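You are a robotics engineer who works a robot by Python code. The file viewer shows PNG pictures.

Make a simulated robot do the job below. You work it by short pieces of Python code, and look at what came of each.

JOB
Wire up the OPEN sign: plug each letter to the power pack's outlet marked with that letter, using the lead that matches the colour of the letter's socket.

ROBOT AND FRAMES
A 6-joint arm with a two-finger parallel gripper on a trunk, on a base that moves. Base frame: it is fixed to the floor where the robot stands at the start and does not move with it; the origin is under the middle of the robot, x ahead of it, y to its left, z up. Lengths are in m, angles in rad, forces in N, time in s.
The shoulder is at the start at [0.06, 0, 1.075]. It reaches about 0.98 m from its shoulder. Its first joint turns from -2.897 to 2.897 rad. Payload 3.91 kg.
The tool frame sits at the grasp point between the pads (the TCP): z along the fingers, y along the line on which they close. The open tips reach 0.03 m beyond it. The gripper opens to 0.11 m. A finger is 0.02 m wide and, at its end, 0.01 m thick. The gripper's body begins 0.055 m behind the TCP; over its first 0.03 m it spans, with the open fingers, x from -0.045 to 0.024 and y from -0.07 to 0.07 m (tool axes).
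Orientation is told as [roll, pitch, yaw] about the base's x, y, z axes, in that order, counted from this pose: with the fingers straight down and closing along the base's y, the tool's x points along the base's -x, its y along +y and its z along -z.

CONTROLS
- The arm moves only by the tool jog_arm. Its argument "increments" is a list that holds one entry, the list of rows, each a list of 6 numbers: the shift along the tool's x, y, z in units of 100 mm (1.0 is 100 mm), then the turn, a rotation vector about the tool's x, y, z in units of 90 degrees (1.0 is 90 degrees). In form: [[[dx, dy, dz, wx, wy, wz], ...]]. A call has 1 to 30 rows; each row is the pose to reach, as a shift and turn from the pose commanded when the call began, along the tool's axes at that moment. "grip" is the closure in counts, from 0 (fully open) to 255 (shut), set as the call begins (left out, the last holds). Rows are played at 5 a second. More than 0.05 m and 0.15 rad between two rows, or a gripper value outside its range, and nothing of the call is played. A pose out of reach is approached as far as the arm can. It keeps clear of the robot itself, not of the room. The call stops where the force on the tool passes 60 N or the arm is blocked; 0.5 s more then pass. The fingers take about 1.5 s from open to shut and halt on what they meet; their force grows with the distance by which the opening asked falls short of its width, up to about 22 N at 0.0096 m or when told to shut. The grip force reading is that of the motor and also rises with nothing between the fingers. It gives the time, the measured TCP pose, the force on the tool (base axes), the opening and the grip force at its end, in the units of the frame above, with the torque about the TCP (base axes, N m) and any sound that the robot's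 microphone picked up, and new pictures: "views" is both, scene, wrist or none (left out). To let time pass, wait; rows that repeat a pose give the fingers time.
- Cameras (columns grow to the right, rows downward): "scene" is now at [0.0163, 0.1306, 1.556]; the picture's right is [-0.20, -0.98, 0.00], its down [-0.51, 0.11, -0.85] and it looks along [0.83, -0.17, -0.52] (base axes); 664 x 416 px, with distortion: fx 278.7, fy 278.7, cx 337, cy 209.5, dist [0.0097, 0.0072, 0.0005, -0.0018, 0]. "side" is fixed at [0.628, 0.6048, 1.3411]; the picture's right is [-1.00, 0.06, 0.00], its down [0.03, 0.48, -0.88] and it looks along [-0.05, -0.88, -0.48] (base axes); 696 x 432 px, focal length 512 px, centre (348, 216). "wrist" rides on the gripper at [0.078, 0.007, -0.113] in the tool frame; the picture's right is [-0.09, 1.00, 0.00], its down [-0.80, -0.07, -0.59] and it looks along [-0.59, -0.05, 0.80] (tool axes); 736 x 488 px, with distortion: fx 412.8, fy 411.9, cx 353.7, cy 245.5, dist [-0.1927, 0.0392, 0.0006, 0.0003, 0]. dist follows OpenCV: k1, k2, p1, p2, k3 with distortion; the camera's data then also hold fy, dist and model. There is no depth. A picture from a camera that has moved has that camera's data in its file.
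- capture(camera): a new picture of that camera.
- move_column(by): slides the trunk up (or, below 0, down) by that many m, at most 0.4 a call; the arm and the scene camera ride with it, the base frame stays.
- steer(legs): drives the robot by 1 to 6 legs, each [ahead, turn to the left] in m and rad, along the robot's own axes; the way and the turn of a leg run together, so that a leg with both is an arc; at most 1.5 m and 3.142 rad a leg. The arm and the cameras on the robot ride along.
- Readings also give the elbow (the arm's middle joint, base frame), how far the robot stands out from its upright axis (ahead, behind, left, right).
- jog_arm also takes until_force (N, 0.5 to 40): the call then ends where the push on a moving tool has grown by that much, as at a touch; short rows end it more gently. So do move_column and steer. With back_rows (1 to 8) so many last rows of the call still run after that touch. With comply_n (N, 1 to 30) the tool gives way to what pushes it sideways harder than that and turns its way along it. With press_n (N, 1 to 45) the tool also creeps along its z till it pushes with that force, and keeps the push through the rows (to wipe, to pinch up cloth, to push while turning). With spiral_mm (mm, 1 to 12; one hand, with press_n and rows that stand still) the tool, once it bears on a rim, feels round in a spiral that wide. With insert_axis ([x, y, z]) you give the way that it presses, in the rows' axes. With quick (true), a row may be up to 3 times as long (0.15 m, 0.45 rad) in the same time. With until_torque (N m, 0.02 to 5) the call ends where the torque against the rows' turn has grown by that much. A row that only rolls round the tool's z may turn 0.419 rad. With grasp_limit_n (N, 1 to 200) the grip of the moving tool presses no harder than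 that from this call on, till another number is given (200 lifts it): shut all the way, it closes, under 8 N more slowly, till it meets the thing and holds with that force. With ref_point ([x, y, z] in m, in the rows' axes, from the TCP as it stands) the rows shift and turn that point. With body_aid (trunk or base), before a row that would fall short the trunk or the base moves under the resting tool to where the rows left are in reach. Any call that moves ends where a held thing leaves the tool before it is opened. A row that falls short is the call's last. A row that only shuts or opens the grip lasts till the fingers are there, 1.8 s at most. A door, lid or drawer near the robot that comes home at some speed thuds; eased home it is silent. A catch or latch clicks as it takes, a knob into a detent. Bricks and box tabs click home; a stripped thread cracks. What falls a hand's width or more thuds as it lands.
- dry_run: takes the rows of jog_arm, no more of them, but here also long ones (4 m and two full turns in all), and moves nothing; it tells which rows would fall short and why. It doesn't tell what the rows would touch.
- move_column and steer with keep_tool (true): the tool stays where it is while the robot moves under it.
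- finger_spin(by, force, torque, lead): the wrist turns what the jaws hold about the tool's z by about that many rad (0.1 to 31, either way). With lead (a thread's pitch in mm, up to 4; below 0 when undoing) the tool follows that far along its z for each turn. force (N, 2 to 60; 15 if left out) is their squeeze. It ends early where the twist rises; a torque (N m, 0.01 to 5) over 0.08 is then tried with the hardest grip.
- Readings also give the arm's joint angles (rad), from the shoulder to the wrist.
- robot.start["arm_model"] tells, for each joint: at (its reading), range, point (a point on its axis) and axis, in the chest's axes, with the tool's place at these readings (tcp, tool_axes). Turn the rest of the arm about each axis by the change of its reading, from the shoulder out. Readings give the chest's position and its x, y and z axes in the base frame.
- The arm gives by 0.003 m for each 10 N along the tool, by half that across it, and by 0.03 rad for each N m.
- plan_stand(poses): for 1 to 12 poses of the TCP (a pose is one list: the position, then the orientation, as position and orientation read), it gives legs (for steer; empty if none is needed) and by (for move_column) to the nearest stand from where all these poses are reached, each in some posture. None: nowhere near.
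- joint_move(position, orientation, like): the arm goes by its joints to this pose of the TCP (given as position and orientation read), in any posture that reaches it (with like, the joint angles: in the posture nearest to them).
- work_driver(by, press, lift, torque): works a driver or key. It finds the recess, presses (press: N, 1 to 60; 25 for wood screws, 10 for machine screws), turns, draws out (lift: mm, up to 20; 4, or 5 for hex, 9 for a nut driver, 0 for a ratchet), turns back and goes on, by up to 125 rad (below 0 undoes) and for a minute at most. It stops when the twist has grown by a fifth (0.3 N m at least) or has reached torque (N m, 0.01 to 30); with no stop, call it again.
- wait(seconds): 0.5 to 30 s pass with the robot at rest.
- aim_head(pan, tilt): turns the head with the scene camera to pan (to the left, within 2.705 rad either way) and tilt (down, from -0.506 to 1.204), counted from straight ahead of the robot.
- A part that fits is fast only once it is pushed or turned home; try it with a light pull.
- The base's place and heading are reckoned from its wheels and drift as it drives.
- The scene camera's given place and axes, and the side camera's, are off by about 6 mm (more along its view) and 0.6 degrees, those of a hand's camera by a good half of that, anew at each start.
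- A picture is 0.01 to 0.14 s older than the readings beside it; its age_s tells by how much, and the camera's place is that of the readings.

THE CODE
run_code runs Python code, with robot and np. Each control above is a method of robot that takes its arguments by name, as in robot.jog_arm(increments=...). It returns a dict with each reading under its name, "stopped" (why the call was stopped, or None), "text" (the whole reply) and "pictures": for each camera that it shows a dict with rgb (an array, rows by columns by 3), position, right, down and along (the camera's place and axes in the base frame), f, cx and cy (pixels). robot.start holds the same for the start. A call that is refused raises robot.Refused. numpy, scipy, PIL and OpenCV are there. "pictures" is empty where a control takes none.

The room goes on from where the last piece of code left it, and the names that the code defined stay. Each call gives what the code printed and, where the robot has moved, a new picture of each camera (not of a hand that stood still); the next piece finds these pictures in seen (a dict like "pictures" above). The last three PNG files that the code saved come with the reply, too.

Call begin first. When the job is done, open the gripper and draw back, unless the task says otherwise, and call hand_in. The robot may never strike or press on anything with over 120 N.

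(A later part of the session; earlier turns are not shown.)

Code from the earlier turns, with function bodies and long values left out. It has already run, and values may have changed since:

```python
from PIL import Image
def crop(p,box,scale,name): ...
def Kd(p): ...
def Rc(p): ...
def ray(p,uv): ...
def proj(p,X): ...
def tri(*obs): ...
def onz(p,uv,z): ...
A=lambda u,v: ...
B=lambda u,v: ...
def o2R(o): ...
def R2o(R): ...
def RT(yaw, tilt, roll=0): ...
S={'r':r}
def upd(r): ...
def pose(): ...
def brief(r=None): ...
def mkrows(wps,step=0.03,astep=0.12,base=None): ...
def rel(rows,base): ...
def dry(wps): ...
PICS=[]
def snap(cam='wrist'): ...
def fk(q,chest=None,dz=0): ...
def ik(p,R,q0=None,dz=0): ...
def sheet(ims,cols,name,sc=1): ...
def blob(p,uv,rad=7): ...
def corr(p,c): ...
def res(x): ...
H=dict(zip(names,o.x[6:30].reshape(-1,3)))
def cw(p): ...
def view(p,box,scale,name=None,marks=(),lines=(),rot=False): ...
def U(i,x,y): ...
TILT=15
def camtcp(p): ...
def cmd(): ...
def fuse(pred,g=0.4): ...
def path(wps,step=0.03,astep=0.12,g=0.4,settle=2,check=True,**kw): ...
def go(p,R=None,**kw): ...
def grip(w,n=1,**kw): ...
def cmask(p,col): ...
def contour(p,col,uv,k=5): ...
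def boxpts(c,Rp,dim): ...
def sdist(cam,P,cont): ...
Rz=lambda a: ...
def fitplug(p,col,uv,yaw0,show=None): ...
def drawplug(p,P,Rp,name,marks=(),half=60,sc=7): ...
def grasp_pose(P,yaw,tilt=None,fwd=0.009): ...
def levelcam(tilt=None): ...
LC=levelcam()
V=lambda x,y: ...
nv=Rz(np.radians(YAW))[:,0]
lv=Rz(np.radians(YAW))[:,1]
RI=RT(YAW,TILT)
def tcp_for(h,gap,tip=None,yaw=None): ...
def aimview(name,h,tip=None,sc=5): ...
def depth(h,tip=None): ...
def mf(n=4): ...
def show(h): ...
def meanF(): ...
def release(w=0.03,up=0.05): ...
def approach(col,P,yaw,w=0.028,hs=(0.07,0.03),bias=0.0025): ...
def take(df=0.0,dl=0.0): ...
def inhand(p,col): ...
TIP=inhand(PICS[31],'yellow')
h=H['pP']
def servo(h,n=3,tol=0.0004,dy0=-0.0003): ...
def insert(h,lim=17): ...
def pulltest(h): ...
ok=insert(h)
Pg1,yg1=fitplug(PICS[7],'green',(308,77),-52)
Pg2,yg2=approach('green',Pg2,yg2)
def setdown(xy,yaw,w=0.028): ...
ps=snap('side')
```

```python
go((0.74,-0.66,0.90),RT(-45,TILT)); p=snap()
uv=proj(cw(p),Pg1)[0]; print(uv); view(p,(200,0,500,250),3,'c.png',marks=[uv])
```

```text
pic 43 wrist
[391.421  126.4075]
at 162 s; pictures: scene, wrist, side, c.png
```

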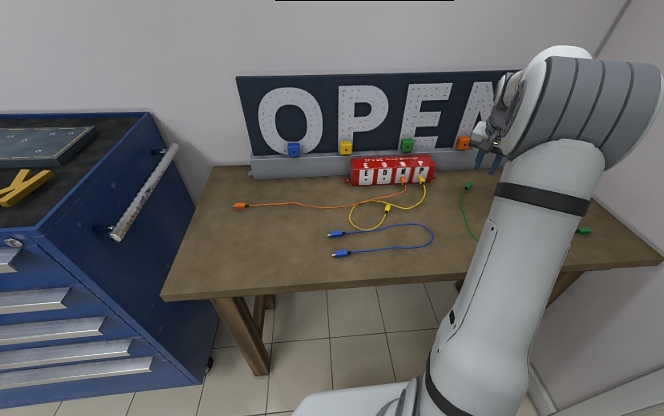

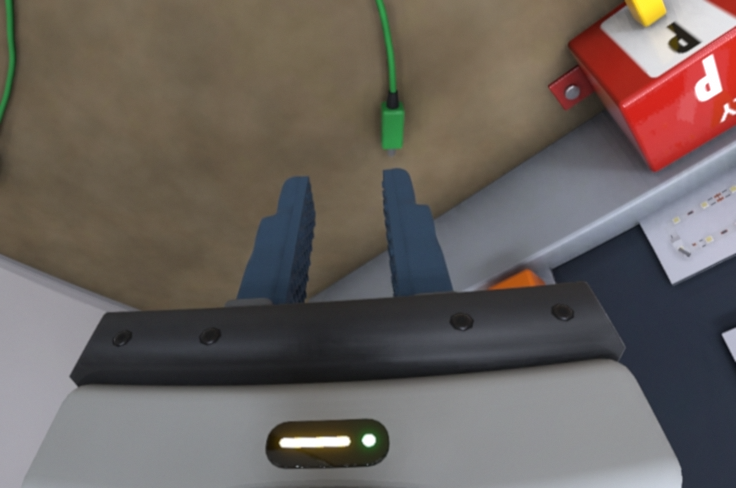

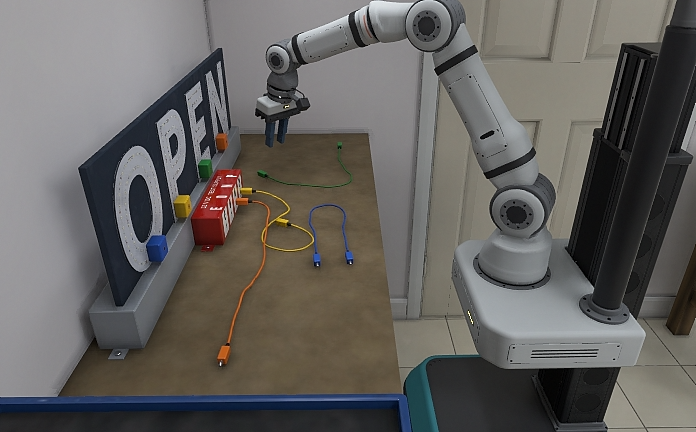

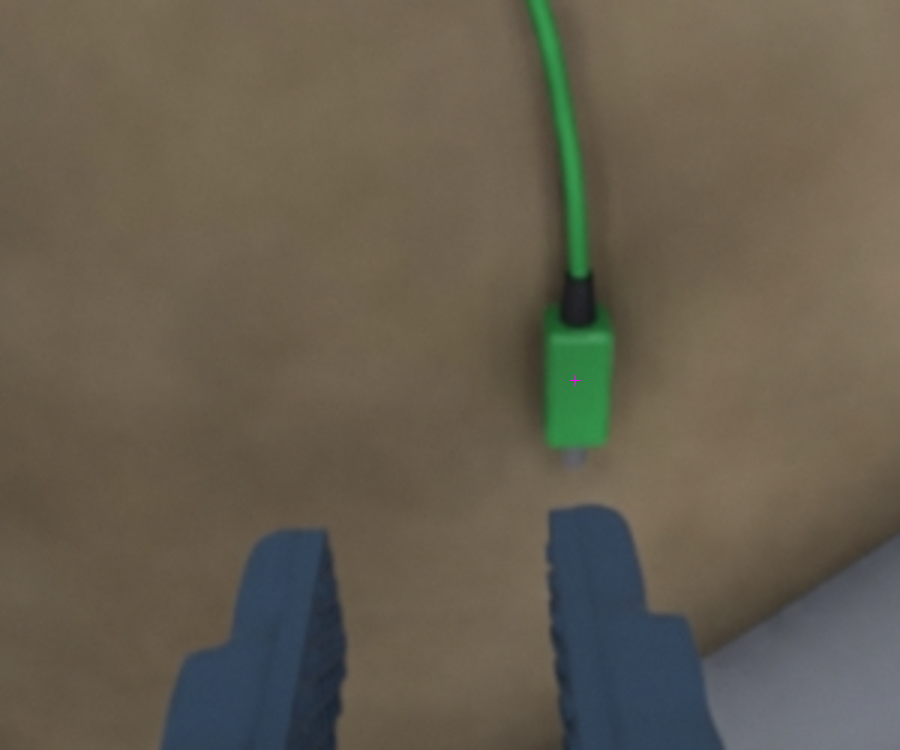

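```python
Pg1,yg1=fitplug(p,'green',(393,128),-45)
Pg1,yg1=approach('green',Pg1,yg1,hs=(0.035,))
take()
Image.open('a.png').save('c.png')
path([((0.74,-0.76,0.845),RT(-65,TILT)),((0.68,-0.85,0.84),RT(-80,TILT))],step=0.015,astep=0.1)
setdown((0.675,-0.865),-80)
ps=snap('side'); view(ps,(200,110,400,310),5,'b.png')
```

```text
green [ 0.787  -0.6674  0.7867] -45.2 rms 1.56
pic 44 wrist
green [ 0.7877 -0.6694  0.7867] -47.2 rms 2.04
t 165.2 p [0.7783, -0.6616, 0.8139] o [  0.  -15.  -46.9] F [0.3, 0.4, 1.0] w 0.0281 ff 0.0 q [0.487, 0.634, 0.0, 1.442, -0.103, 0.819, 0.353] stop None
   >> mean force: [-0.08, -0.34, -0.17]
   >> joints allow a turn about the tool's z of: [2.618, -3.316]
pic 45 wrist
t 166.7 p [0.7787, -0.6616, 0.8136] o [  0.  -15.  -47.4] F [-0.2, 0.3, 0.0] w 0.012 ff 21.8 q [0.487, 0.635, 0.0, 1.44, -0.106, 0.82, 0.365] stop None
   >> mean force: [0.0, 0.03, 0.12]
   >> joints allow a turn about the tool's z of: [2.618, -3.316]
grasp z 0.8133197895719091
t 168.0 p [0.7733, -0.6554, 0.8421] o [ -0.1 -14.8 -47.4] F [-0.2, 0.4, -0.9] w 0.012 ff 21.8 q [0.482, 0.585, 0.0, 1.442, -0.103, 0.867, 0.363] stop None
   >> mean force: [0.07, -0.13, 0.13]
   >> joints allow a turn about the tool's z of: [2.618, -3.316]
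pic 46 wrist
t 174.0 p [0.6748, -0.8649, 0.8143] o [  0.2 -15.2 -80.1] F [-0.5, 0.2, 0.0] w 0.012 ff 22.2 q [0.796, 0.791, 0.0, 1.155, -0.166, 0.976, 0.641] stop None
   >> mean force: [0.18, -0.27, 0.1]
   >> joints allow a turn about the tool's z of: [2.269, -3.665]
pic 47 side
at 177 s; pictures: scene, wrist, side, a.png, c.png, b.png
```

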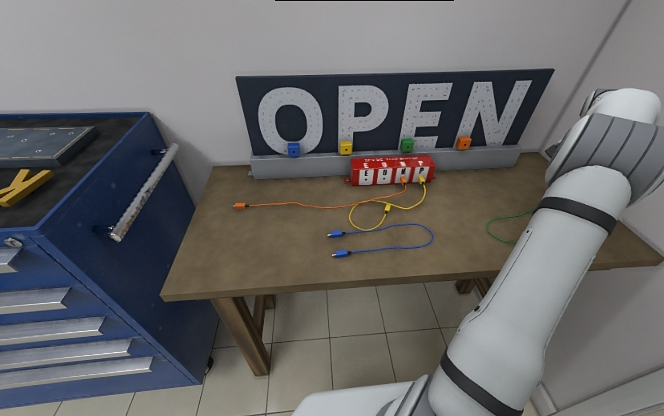

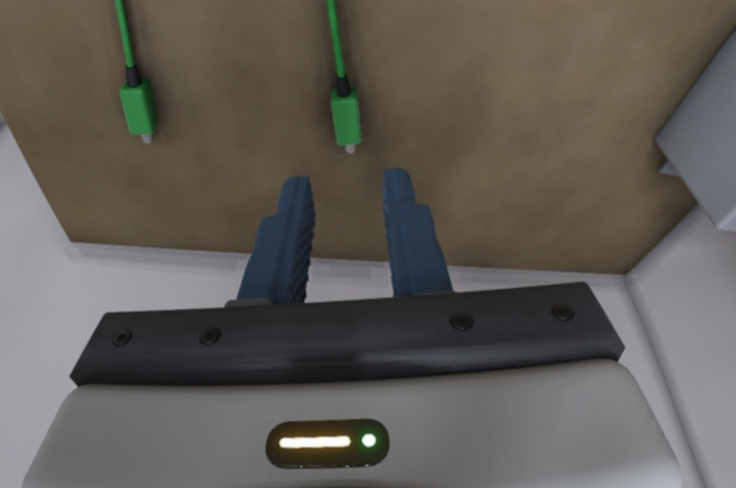

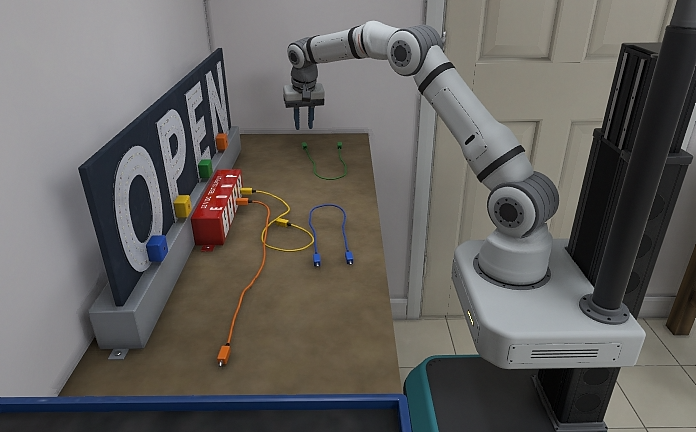

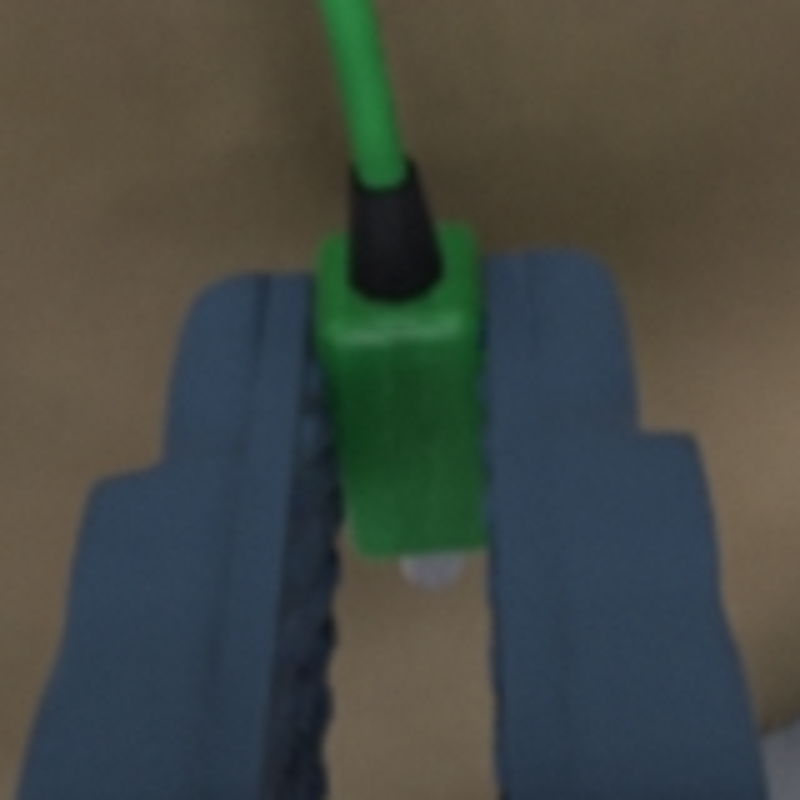

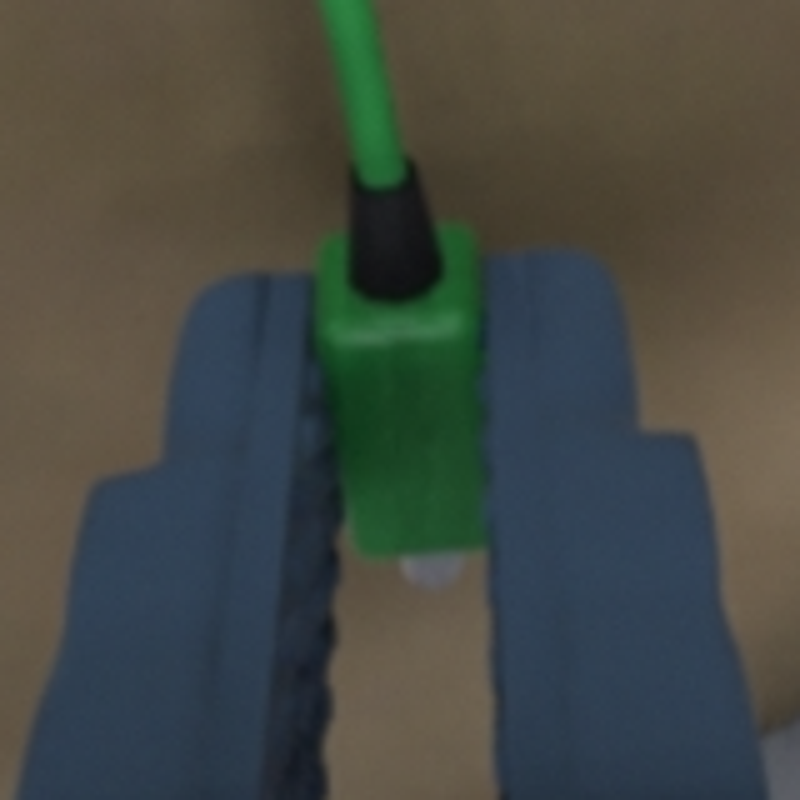

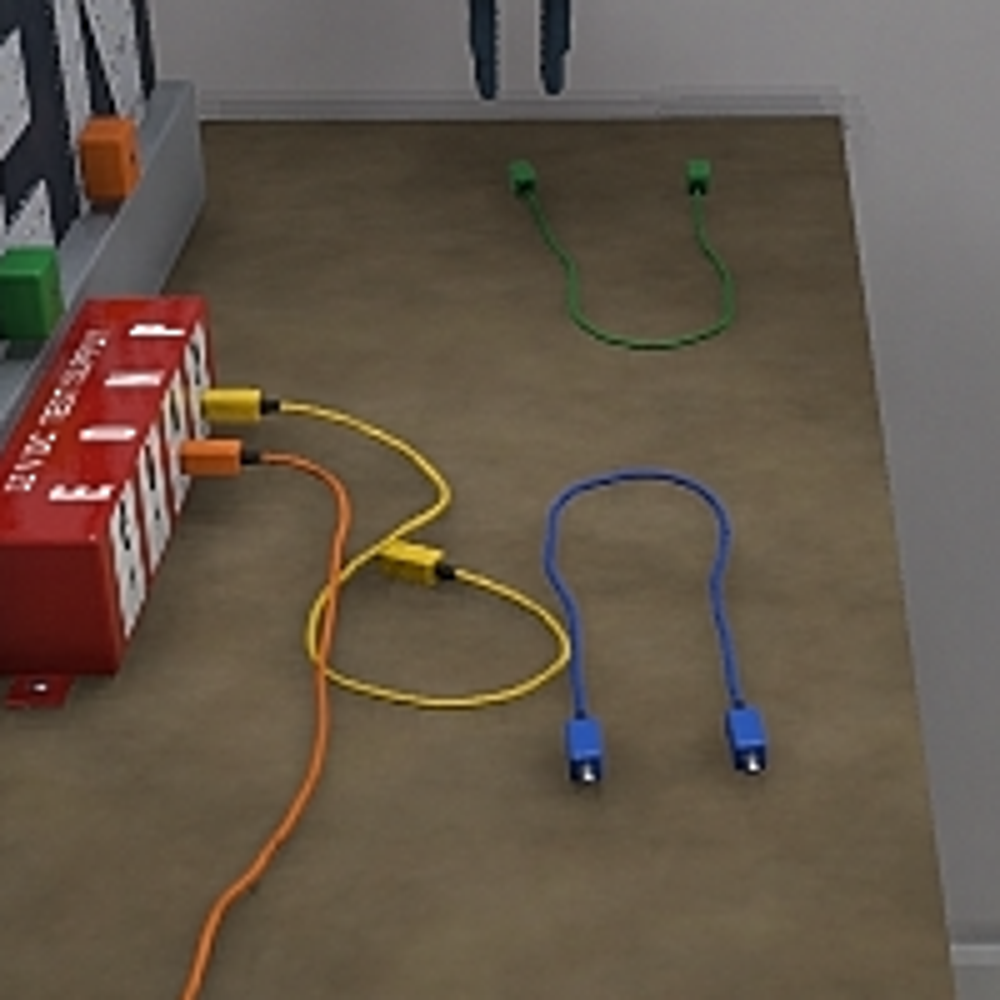

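```python
Po=onz(ps,(223.5,354),0.787)+np.array([0.002,-0.003,0]); print(Po)
path([((0.66,-0.65,0.96),RT(-50,TILT)),((0.68,-0.3,0.96),RT(20,TILT)),((0.76,-0.03,0.90),RT(80,TILT))]); p=snap()
uv=proj(cw(p),Po)[0]; print(uv)
Po,yo=fitplug(p,'orange',uv,82)
Po,yo=approach('orange',Po,yo,hs=(0.035,),bias=0.0015)
```

```text
[0.7823 0.0102 0.787 ]
pic 48 wrist
[325.3058 140.9023]
orange [0.7832 0.0148 0.7867] 82.5 rms 1.63
pic 49 wrist
orange [0.7832 0.0153 0.7867] 84.4 rms 2.34
t 187.0 p [0.7819, 0.0043, 0.8132] o [ -0.2 -15.   84.3] F [-0.5, -0.2, 0.5] w 0.0282 ff 0.0 q [-0.485, 0.661, 0.0, 1.393, 0.269, 0.963, -1.168] stop None
   >> mean force: [0.11, -0.08, -0.16]
   >> joints allow a turn about the tool's z of: [4.189, -1.745]
pic 50 wrist
at 187 s; pictures: scene, wrist, side, a.png, b.png
```

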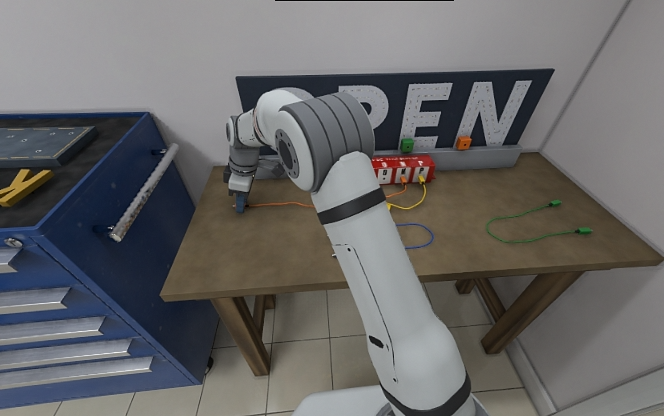

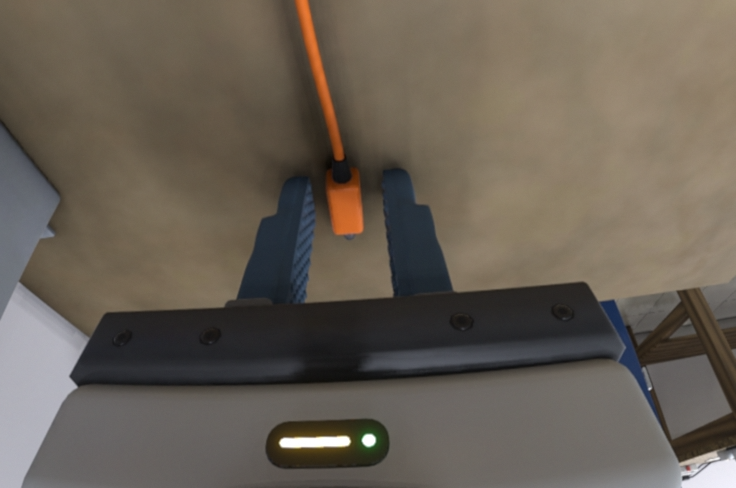

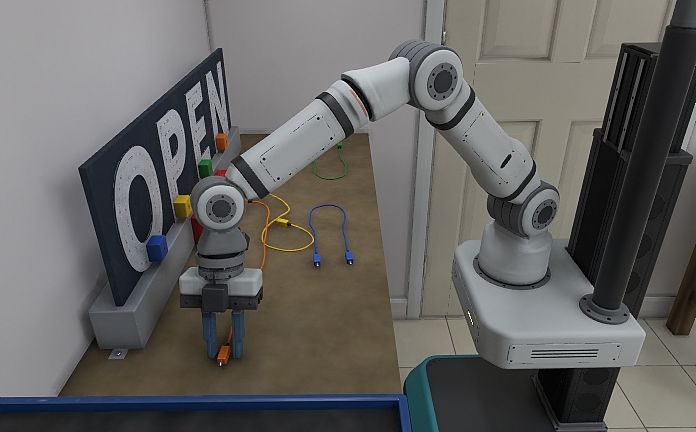

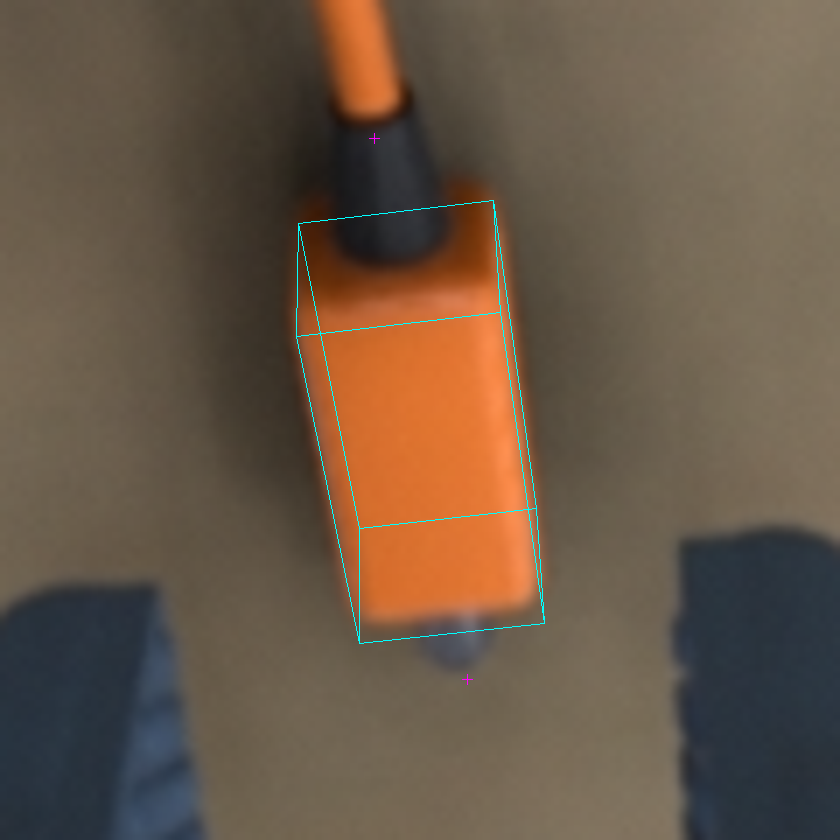

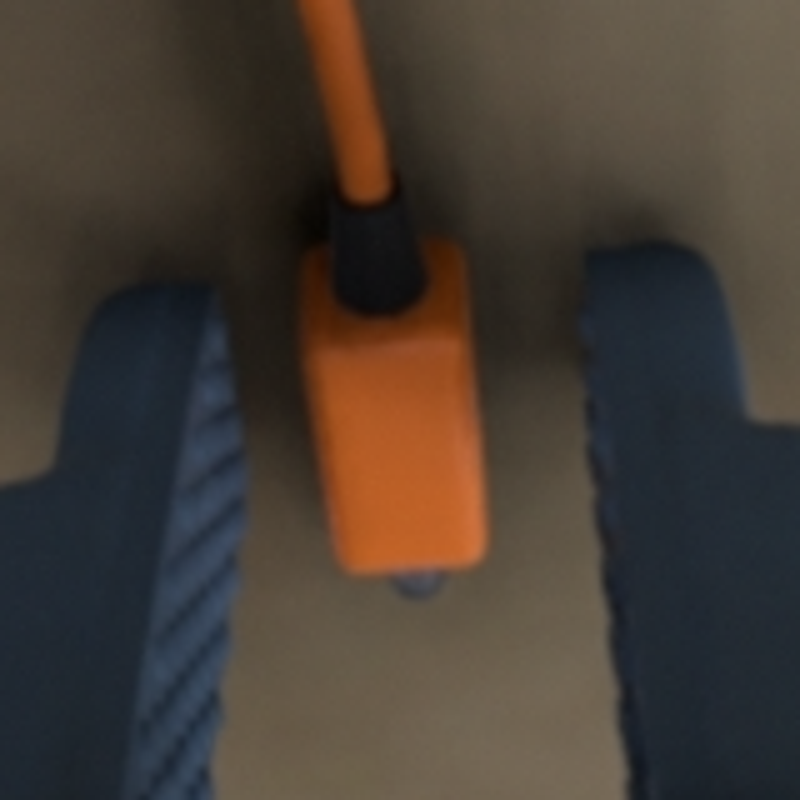

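```python
take(0,-0.001); TIP=inhand(PICS[-1],'orange'); print(TIP)
path([((0.75,-0.10,0.92),RT(70,TILT)),((0.70,-0.28,1.10),RT(30,TILT)),((0.68,-0.50,1.14),RT(-3,TILT))],step=0.02,astep=0.1); brief()
ps=snap('side'); view(ps,(170,0,400,310),3.5,'b.png')
```

```text
t 189.4 p [0.7844, 0.0043, 0.8132] o [ -0.2 -15.   84.3] F [-0.7, 0.8, 0.4] w 0.0123 ff 21.7 q [-0.485, 0.665, 0.0, 1.386, 0.269, 0.967, -1.166] stop None
   >> mean force: [0.02, -0.02, 0.09]
   >> joints allow a turn about the tool's z of: [4.189, -1.745]
grasp z 0.8130278737431456
t 190.8 p [0.7819, -0.0047, 0.8434] o [ -0.2 -15.   84.3] F [-0.8, 0.1, -0.4] w 0.0123 ff 22.2 q [-0.473, 0.627, 0.0, 1.368, 0.26, 1.025, -1.161] stop None
   >> mean force: [-0.23, 0.14, -0.1]
   >> joints allow a turn about the tool's z of: [4.189, -1.745]
pic 51 wrist
front edge row 234.1 [ 0.023  -0.0001 -0.0198]
[ 0.0329  0.     -0.0263]
t 198.3 p [0.6794, -0.4998, 1.1398] o [ -0.3 -14.8  -2.8] F [0.9, 0.8, 0.2] w 0.0123 ff 22.0 q [0.374, 0.127, 0.0, 1.304, 0.087, 1.466, -0.361] stop None
   >> mean force: [-0.17, -0.37, -0.32]
   >> joints allow a turn about the tool's z of: [3.316, -2.618]
pic 52 side
at 198 s; pictures: scene, wrist, side, a.png, b.png
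```

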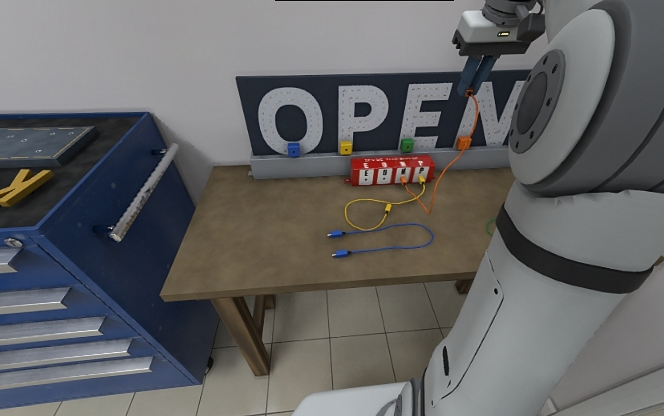

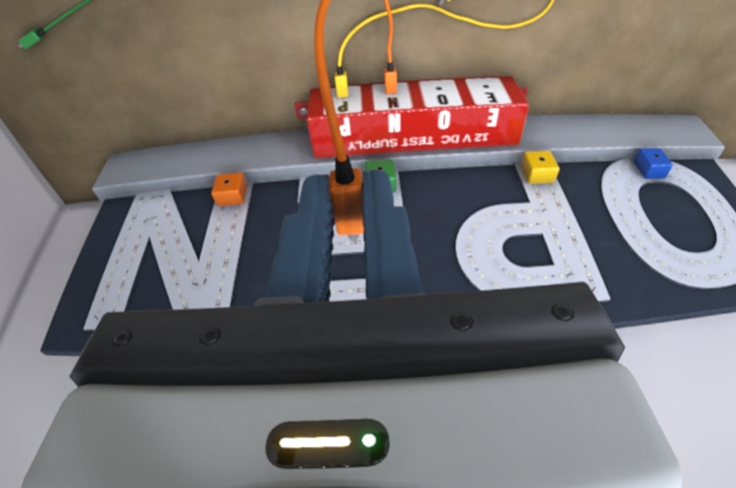

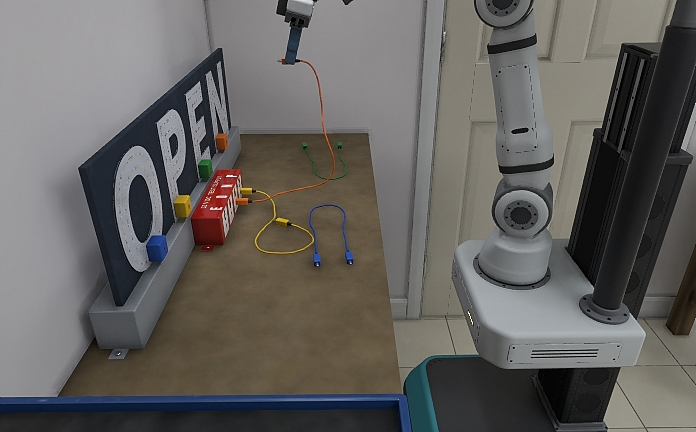

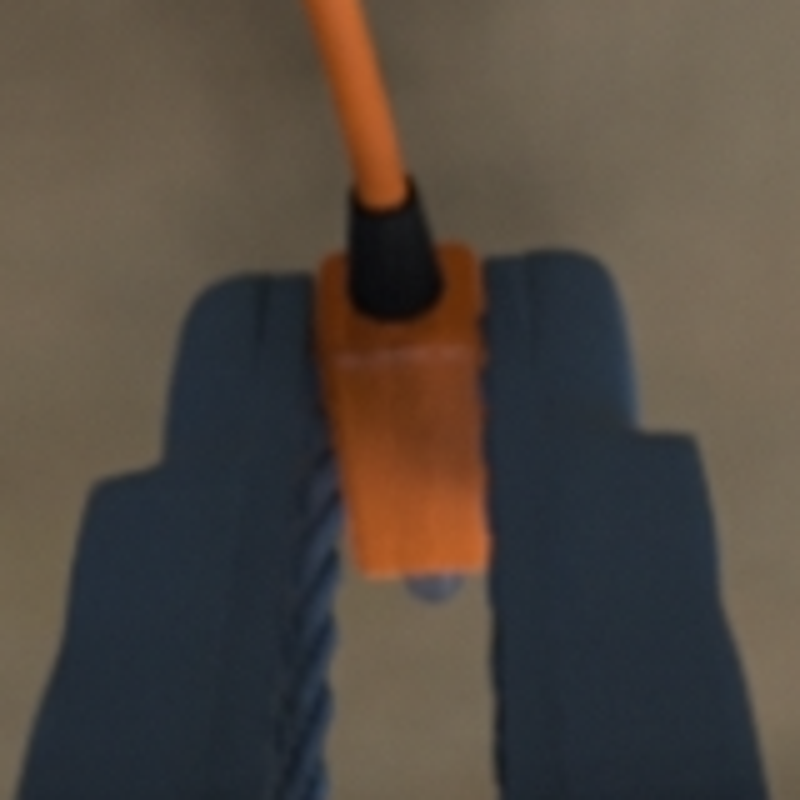

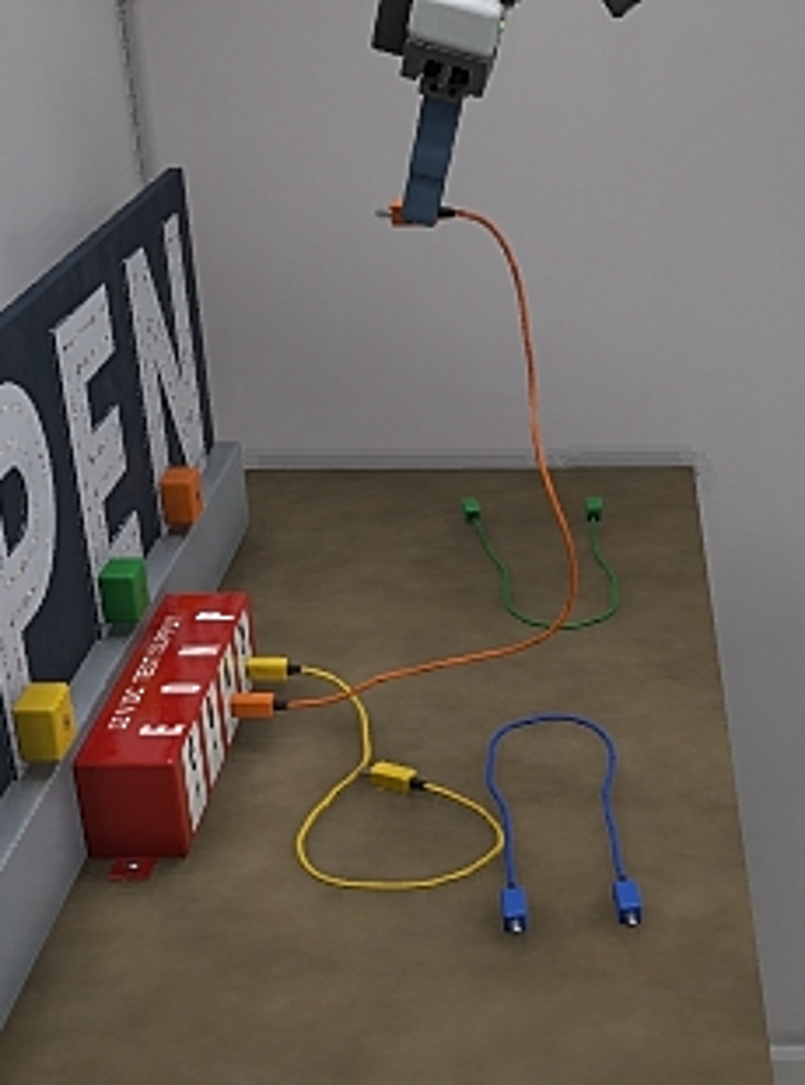

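```python
h=H['N']; t=tcp_for(h,0.012)
path([((0.76,-0.70,1.07),RT(-10,TILT)),((0.79,-0.72,0.95),RT(-10,TILT)),(t-nv*0.02,RI),(t,RI)],step=0.015,astep=0.1); brief(); print(t)
p=aimview('a.png',h)
ps=snap('side'); view(ps,(170,30,400,290),4,'b.png')
```

```text
t 205.6 p [0.8286, -0.6636, 0.9058] o [  0.  -14.9  -2.9] F [0.4, 0.5, -0.2] w 0.0123 ff 21.6 q [0.513, 0.698, 0.0, 1.068, 0.136, 1.148, -0.546] stop None
   >> mean force: [0.1, -0.47, -0.04]
   >> joints allow a turn about the tool's z of: [3.491, -2.443]
[ 0.8254 -0.665   0.9061]
pic 53 wrist
hole pred [350.7165 252.1438] seen [350.8 251. ] axis [array([352.2552, 236.9446]), array([354.42  , 252.7267])]
pic 54 side
at 206 s; pictures: scene, wrist, side, a.png, b.png
```

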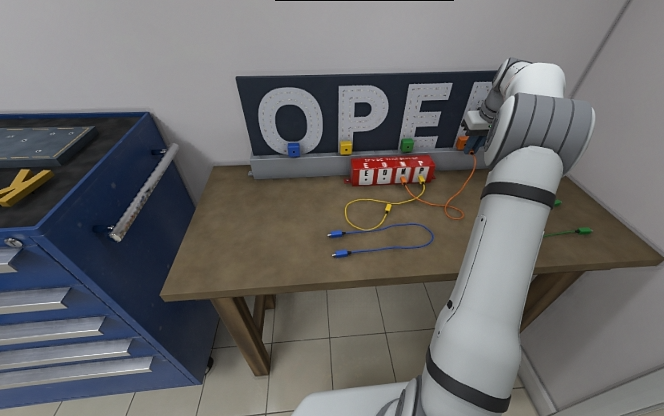

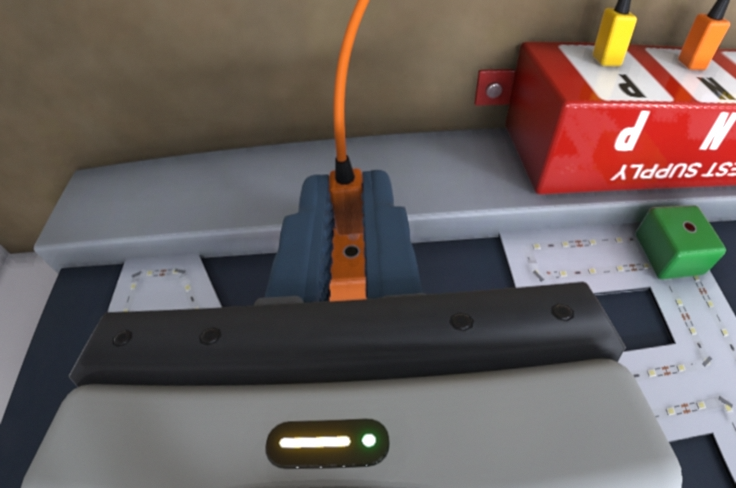

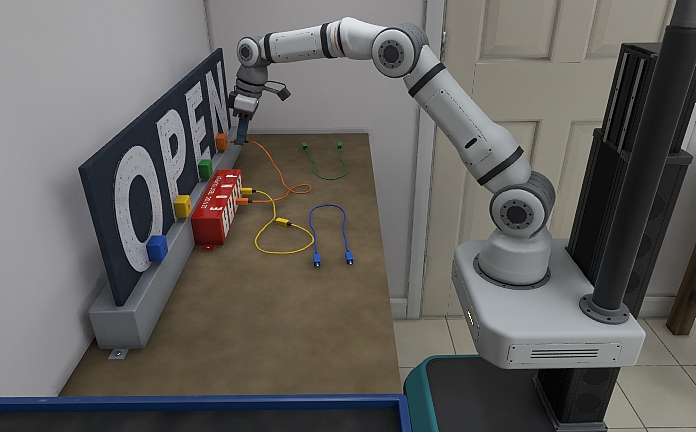

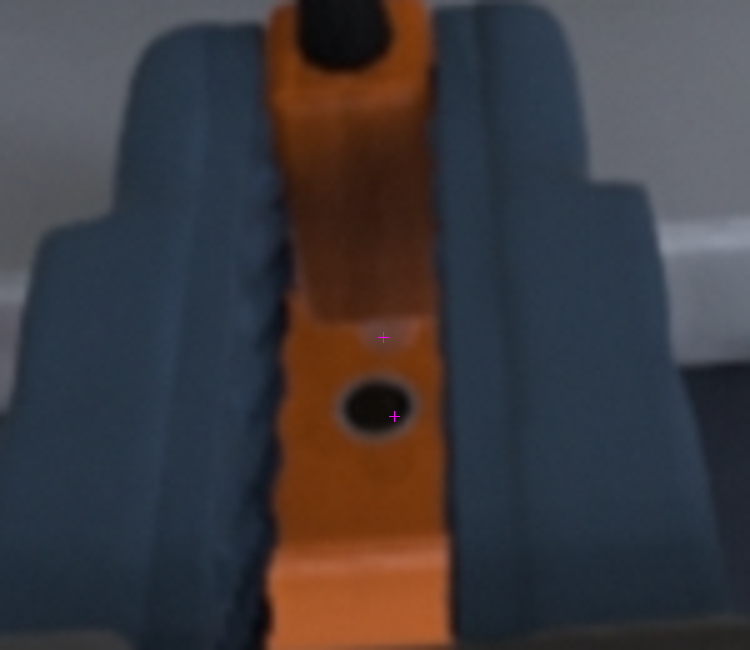

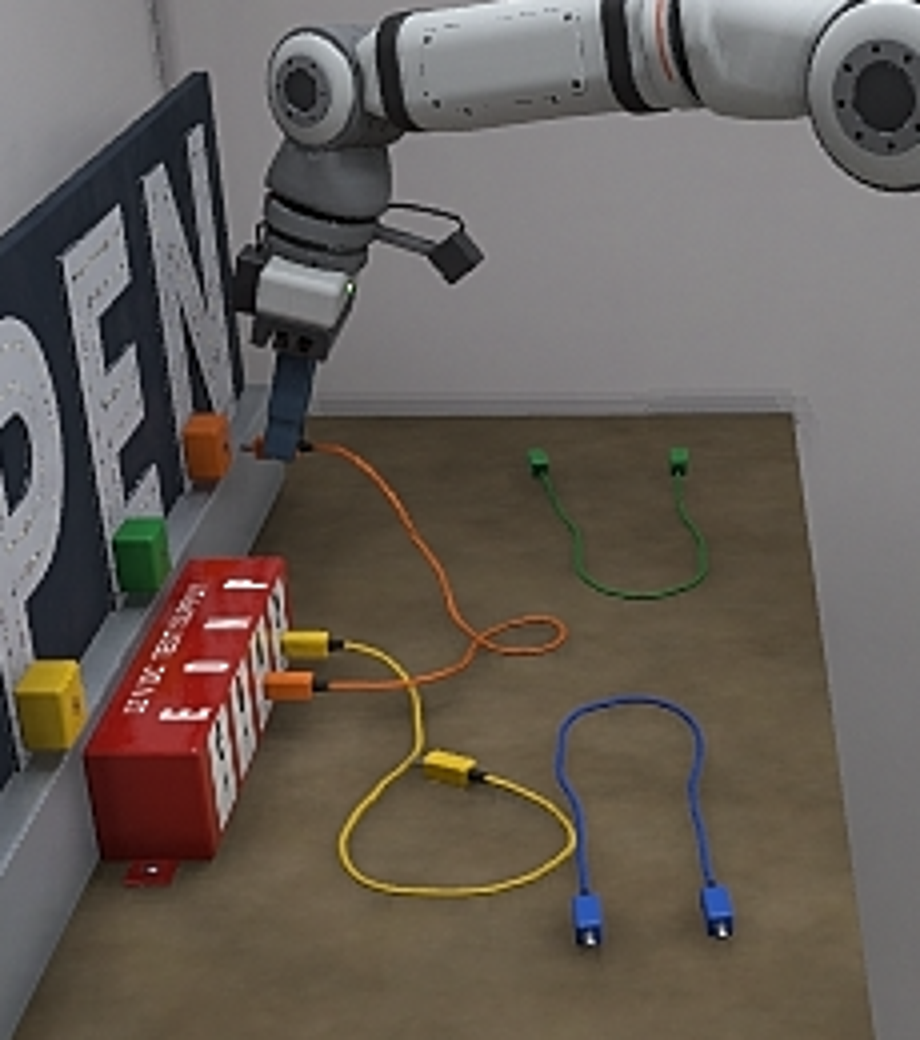

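```python
servo(h,n=4,tol=0.00035,dy0=-0.0004); ok=insert(h)
if ok: pulltest(h)
ps=snap('side'); view(ps,(190,70,310,190),8,'b.png')
```

```text
pic 55 wrist
gap 9.8 uv [350.8 251. ] err y,z [-1.93  0.47]
pic 56 wrist
gap 9.8 uv [355.4 249.7] err y,z [ 0.25 -0.09]
depth [-4.7  2.   0.6] F [-0.1, 0.6, 0.1] T [0.01, 0.02, -0.02] w 0.0123 ['mean force: [0.24, -0.11, 0.15]']
depth [-2.6  1.1  0.8] F [-0.5, -1.3, -0.1] T [0.0, -0.01, 0.03] w 0.0123 ['mean force: [0.03, 0.05, -0.05]']
depth [ 0.1 -1.   0.2] F [-0.4, -2.0, -1.3] T [-0.03, 0.03, -0.06] w 0.0123 ['mean force: [-0.88, -1.47, -1.71]']
depth [ 0.5 -0.7  0.3] F [-1.4, -2.2, -0.9] T [-0.03, 0.03, -0.1] w 0.0123 ['mean force: [-2.12, -1.42, -1.29]']
depth [ 1.8 -0.4  0.8] F [-1.7, -0.1, -2.4] T [-0.02, 0.11, 0.03] w 0.0123 ['mean force: [-2.55, 0.06, -1.86]']
depth [ 2.1  0.3 -0.9] F [-5.6, 2.6, -2.5] T [0.09, 0.19, 0.07] w 0.0123 ['mean force: [-5.25, 2.79, -1.44]']
depth [ 2.4 -0.2  0.7] F [-5.9, -0.8, -0.5] T [-0.07, 0.15, -0.03] w 0.0123 ['mean force: [-6.34, -0.54, -0.52]']
depth [ 3.1 -0.7 -0.5] F [-8.5, -0.5, -0.2] T [-0.05, 0.23, -0.03] w 0.0123 ['mean force: [-7.75, -0.85, -0.49]']
depth [ 5.8 -0.2 -0.6] F [-10.5, -0.2, -0.3] T [0.04, 0.26, -0.04] w 0.0123 ['mean force: [-9.61, -0.36, 0.31]']
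depth [ 8.2 -0.6 -0.6] F [-8.0, -0.8, -0.9] T [0.01, 0.23, -0.07] w 0.0123 ['mean force: [-9.6, -0.22, -0.45]']
depth [ 8.8 -0.4 -0.3] F [-9.6, -0.9, -1.7] T [0.01, 0.3, -0.02] w 0.0123 ['mean force: [-9.04, -0.4, -2.04]', 'heard: snap']
depth [ 9.3 -0.5  0.2] F [-11.6, -0.5, -0.2] T [-0.03, 0.36, -0.03] w 0.0123 ['mean force: [-12.55, -0.14, -1.08]']
depth [ 9.4 -0.5  0.2] F [-17.2, 1.2, -2.0] T [0.02, 0.43, -0.02] w 0.0123 ['mean force: [-17.34, 1.06, -0.63]']
snapped True
depth [ 9.3 -0.4  0.2] F [-5.8, 0.6, -2.6] T [0.03, 0.21, 0.0] w 0.0123 ['mean force: [-6.77, 0.99, -2.69]']
depth [ 9.3 -0.5  0.2] F [2.0, -0.6, -1.3] T [0.03, -0.03, -0.06] w 0.0123 ['mean force: [1.86, -0.7, -1.11]']
pic 57 side
at 224 s; pictures: scene, wrist, side, a.png, b.png
```

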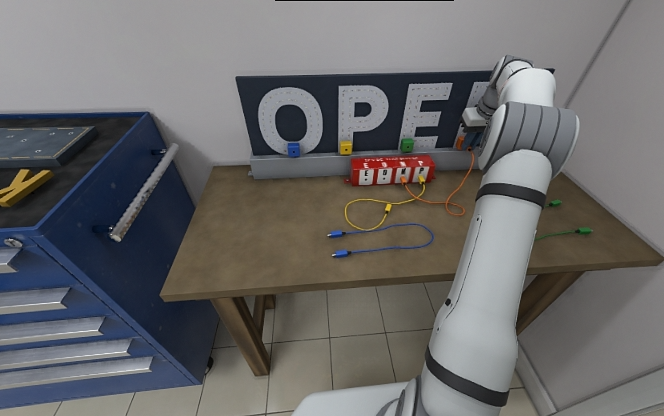

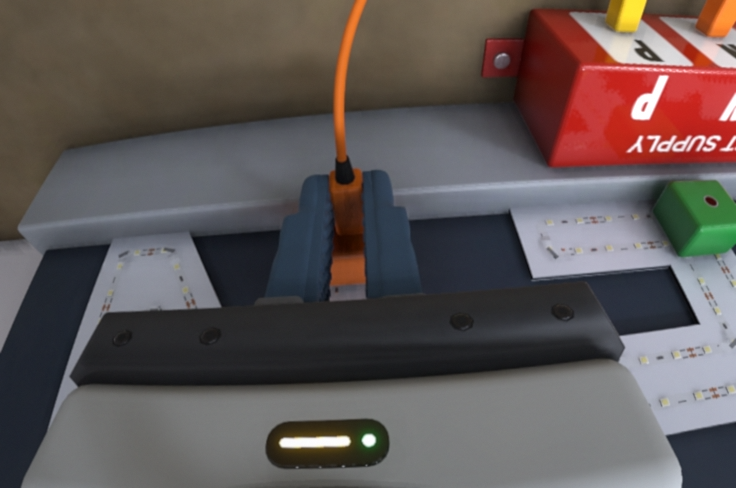

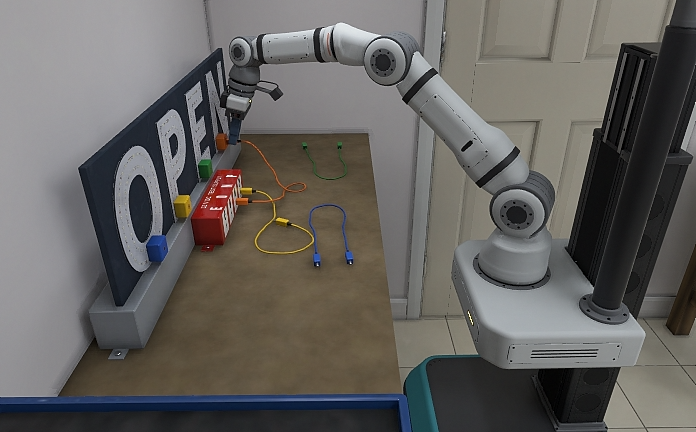

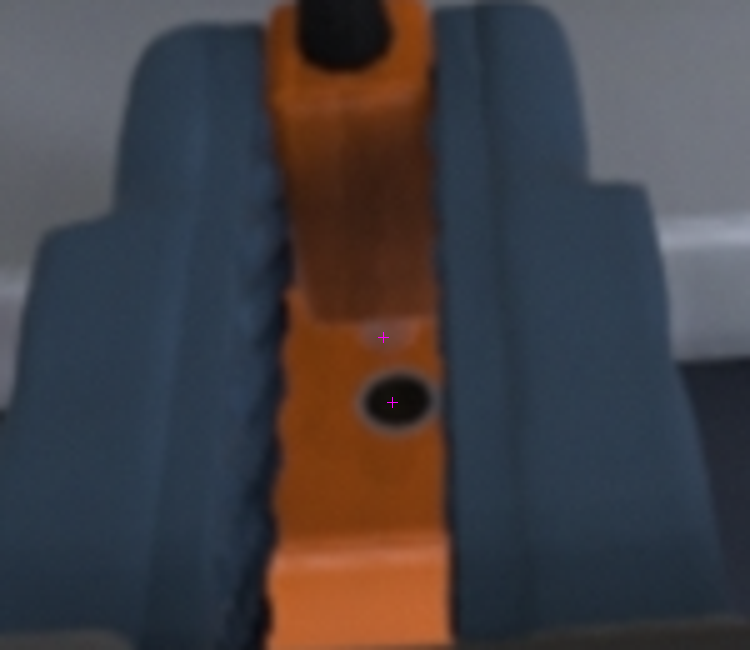

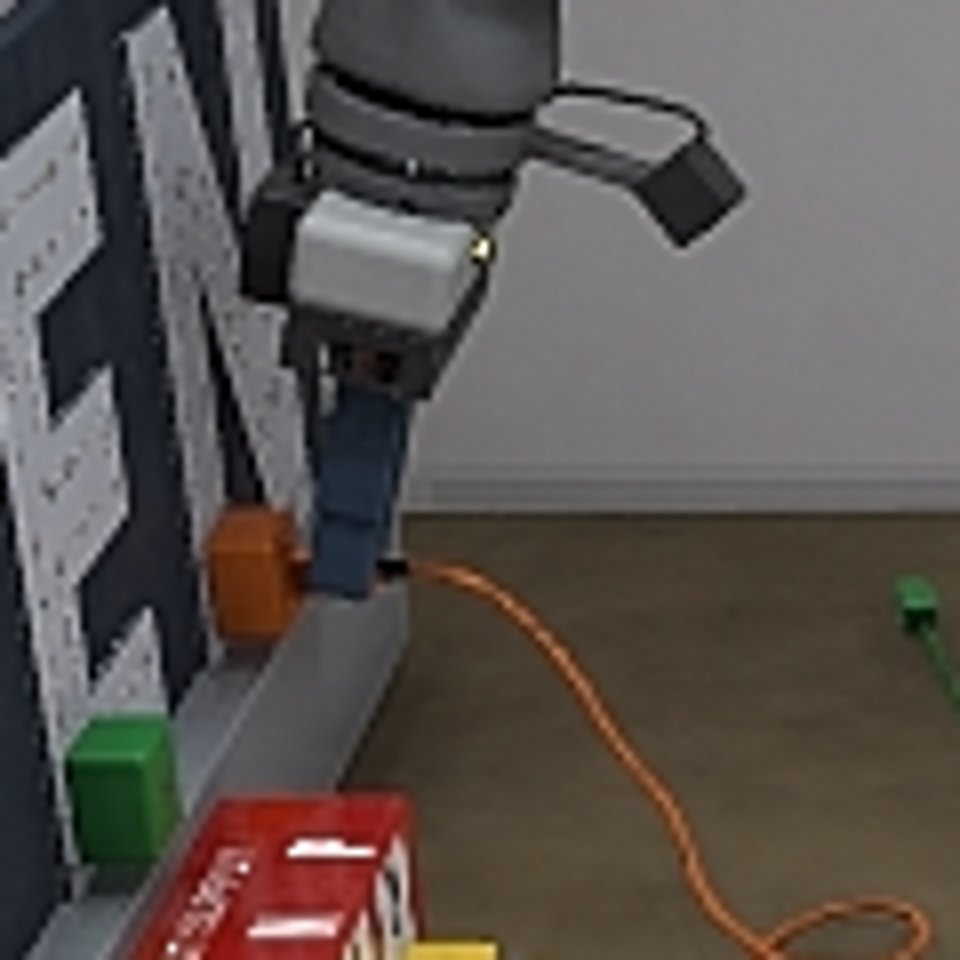

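```python
release()
Py=onz(ps,(282,222),0.787)+np.array([0.003,0.0,0]); print(Py)
path([((0.76,-0.60,0.97),RI),((0.70,-0.39,0.89),RT(-25,TILT))]); p=snap()
uv=proj(cw(p),Py)[0]; print(uv)
Py,yy=fitplug(p,'yellow',uv,-30,'a.png')
```

```text
before release [-0.26  0.39  0.19]
width 0.03 [-0.11  0.22 -0.04]
[]
[ 0.7157 -0.3933  0.787 ]
pic 58 wrist
[351.8087 109.5099]
yellow [ 0.7201 -0.3955  0.7867] -29.6 rms 1.91
at 231 s; pictures: scene, wrist, side, a.png
```

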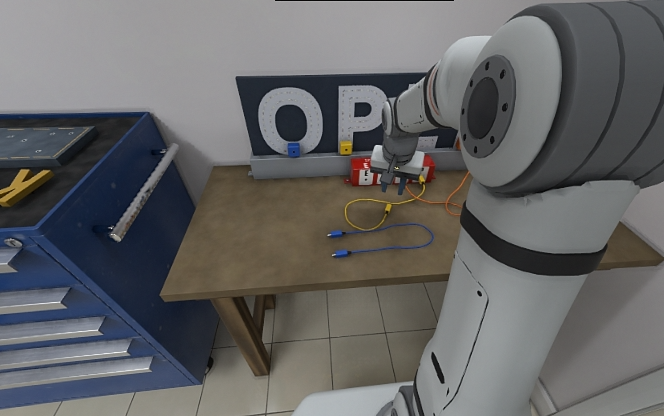

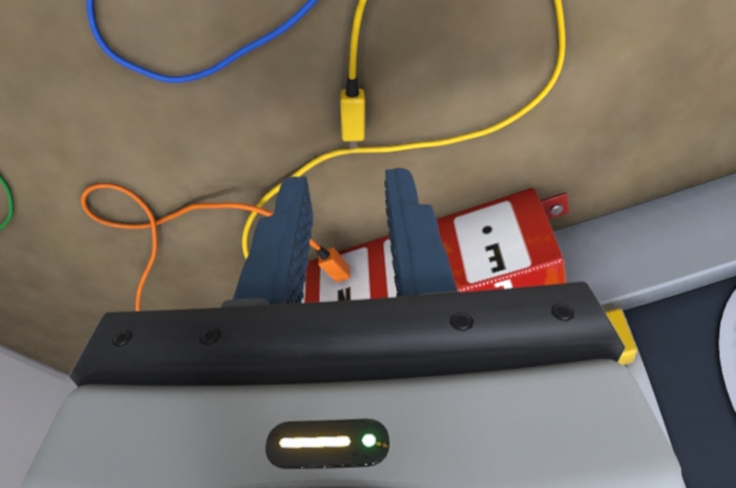

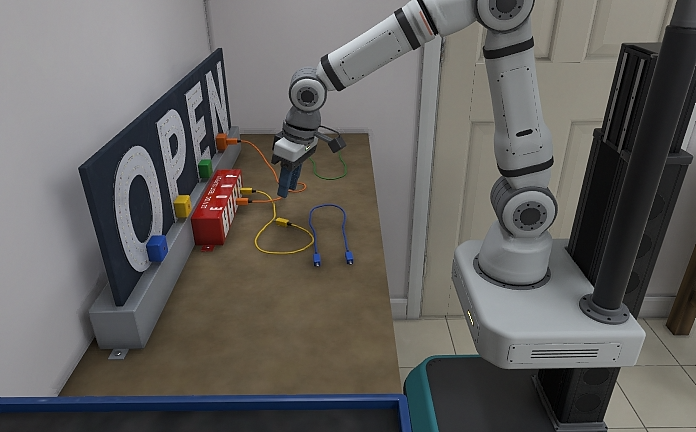

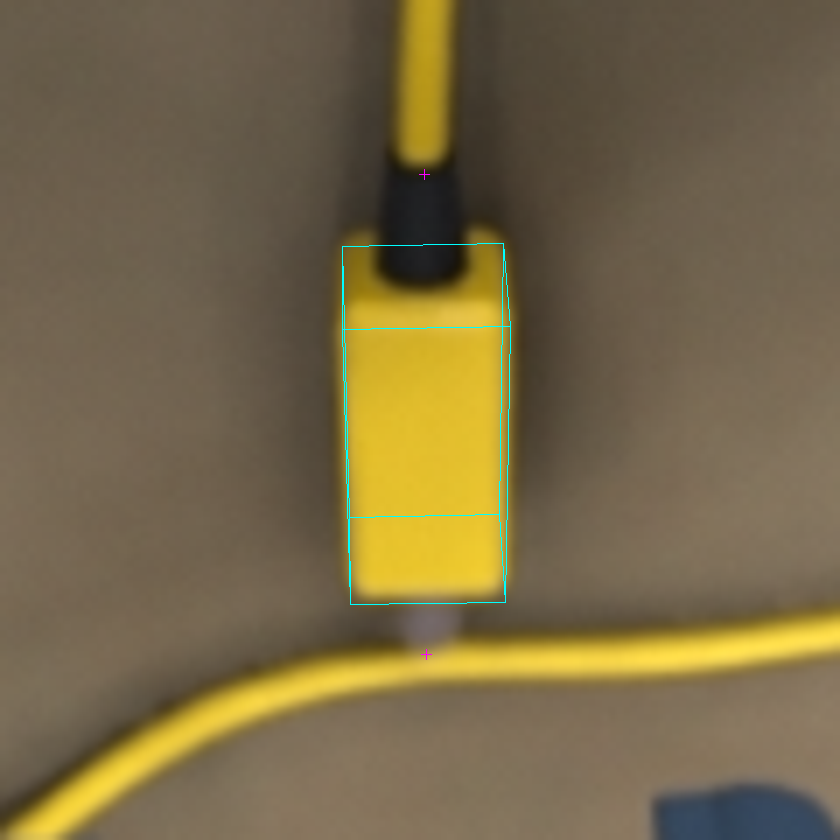

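```python
gp,gR=grasp_pose(Py,yy); go(gp+[0,0,0.03],gR,grip=190,step=0.02)
Py,yy=approach('yellow',Py,yy,hs=(),bias=0.001)
```

```text
t 233.9 p [0.7114, -0.3916, 0.8132] o [ -0.2 -14.8 -29.5] F [-0.5, 0.2, -0.4] w 0.0282 ff 0.0 q [0.07, 0.291, 0.0, 2.007, -0.183, 0.613, 0.545] stop None
   >> mean force: [0.6, 0.02, 0.03]
   >> joints allow a turn about the tool's z of: [2.443, -3.491]
pic 59 wrist
at 234 s; pictures: scene, wrist, side, b.png
```

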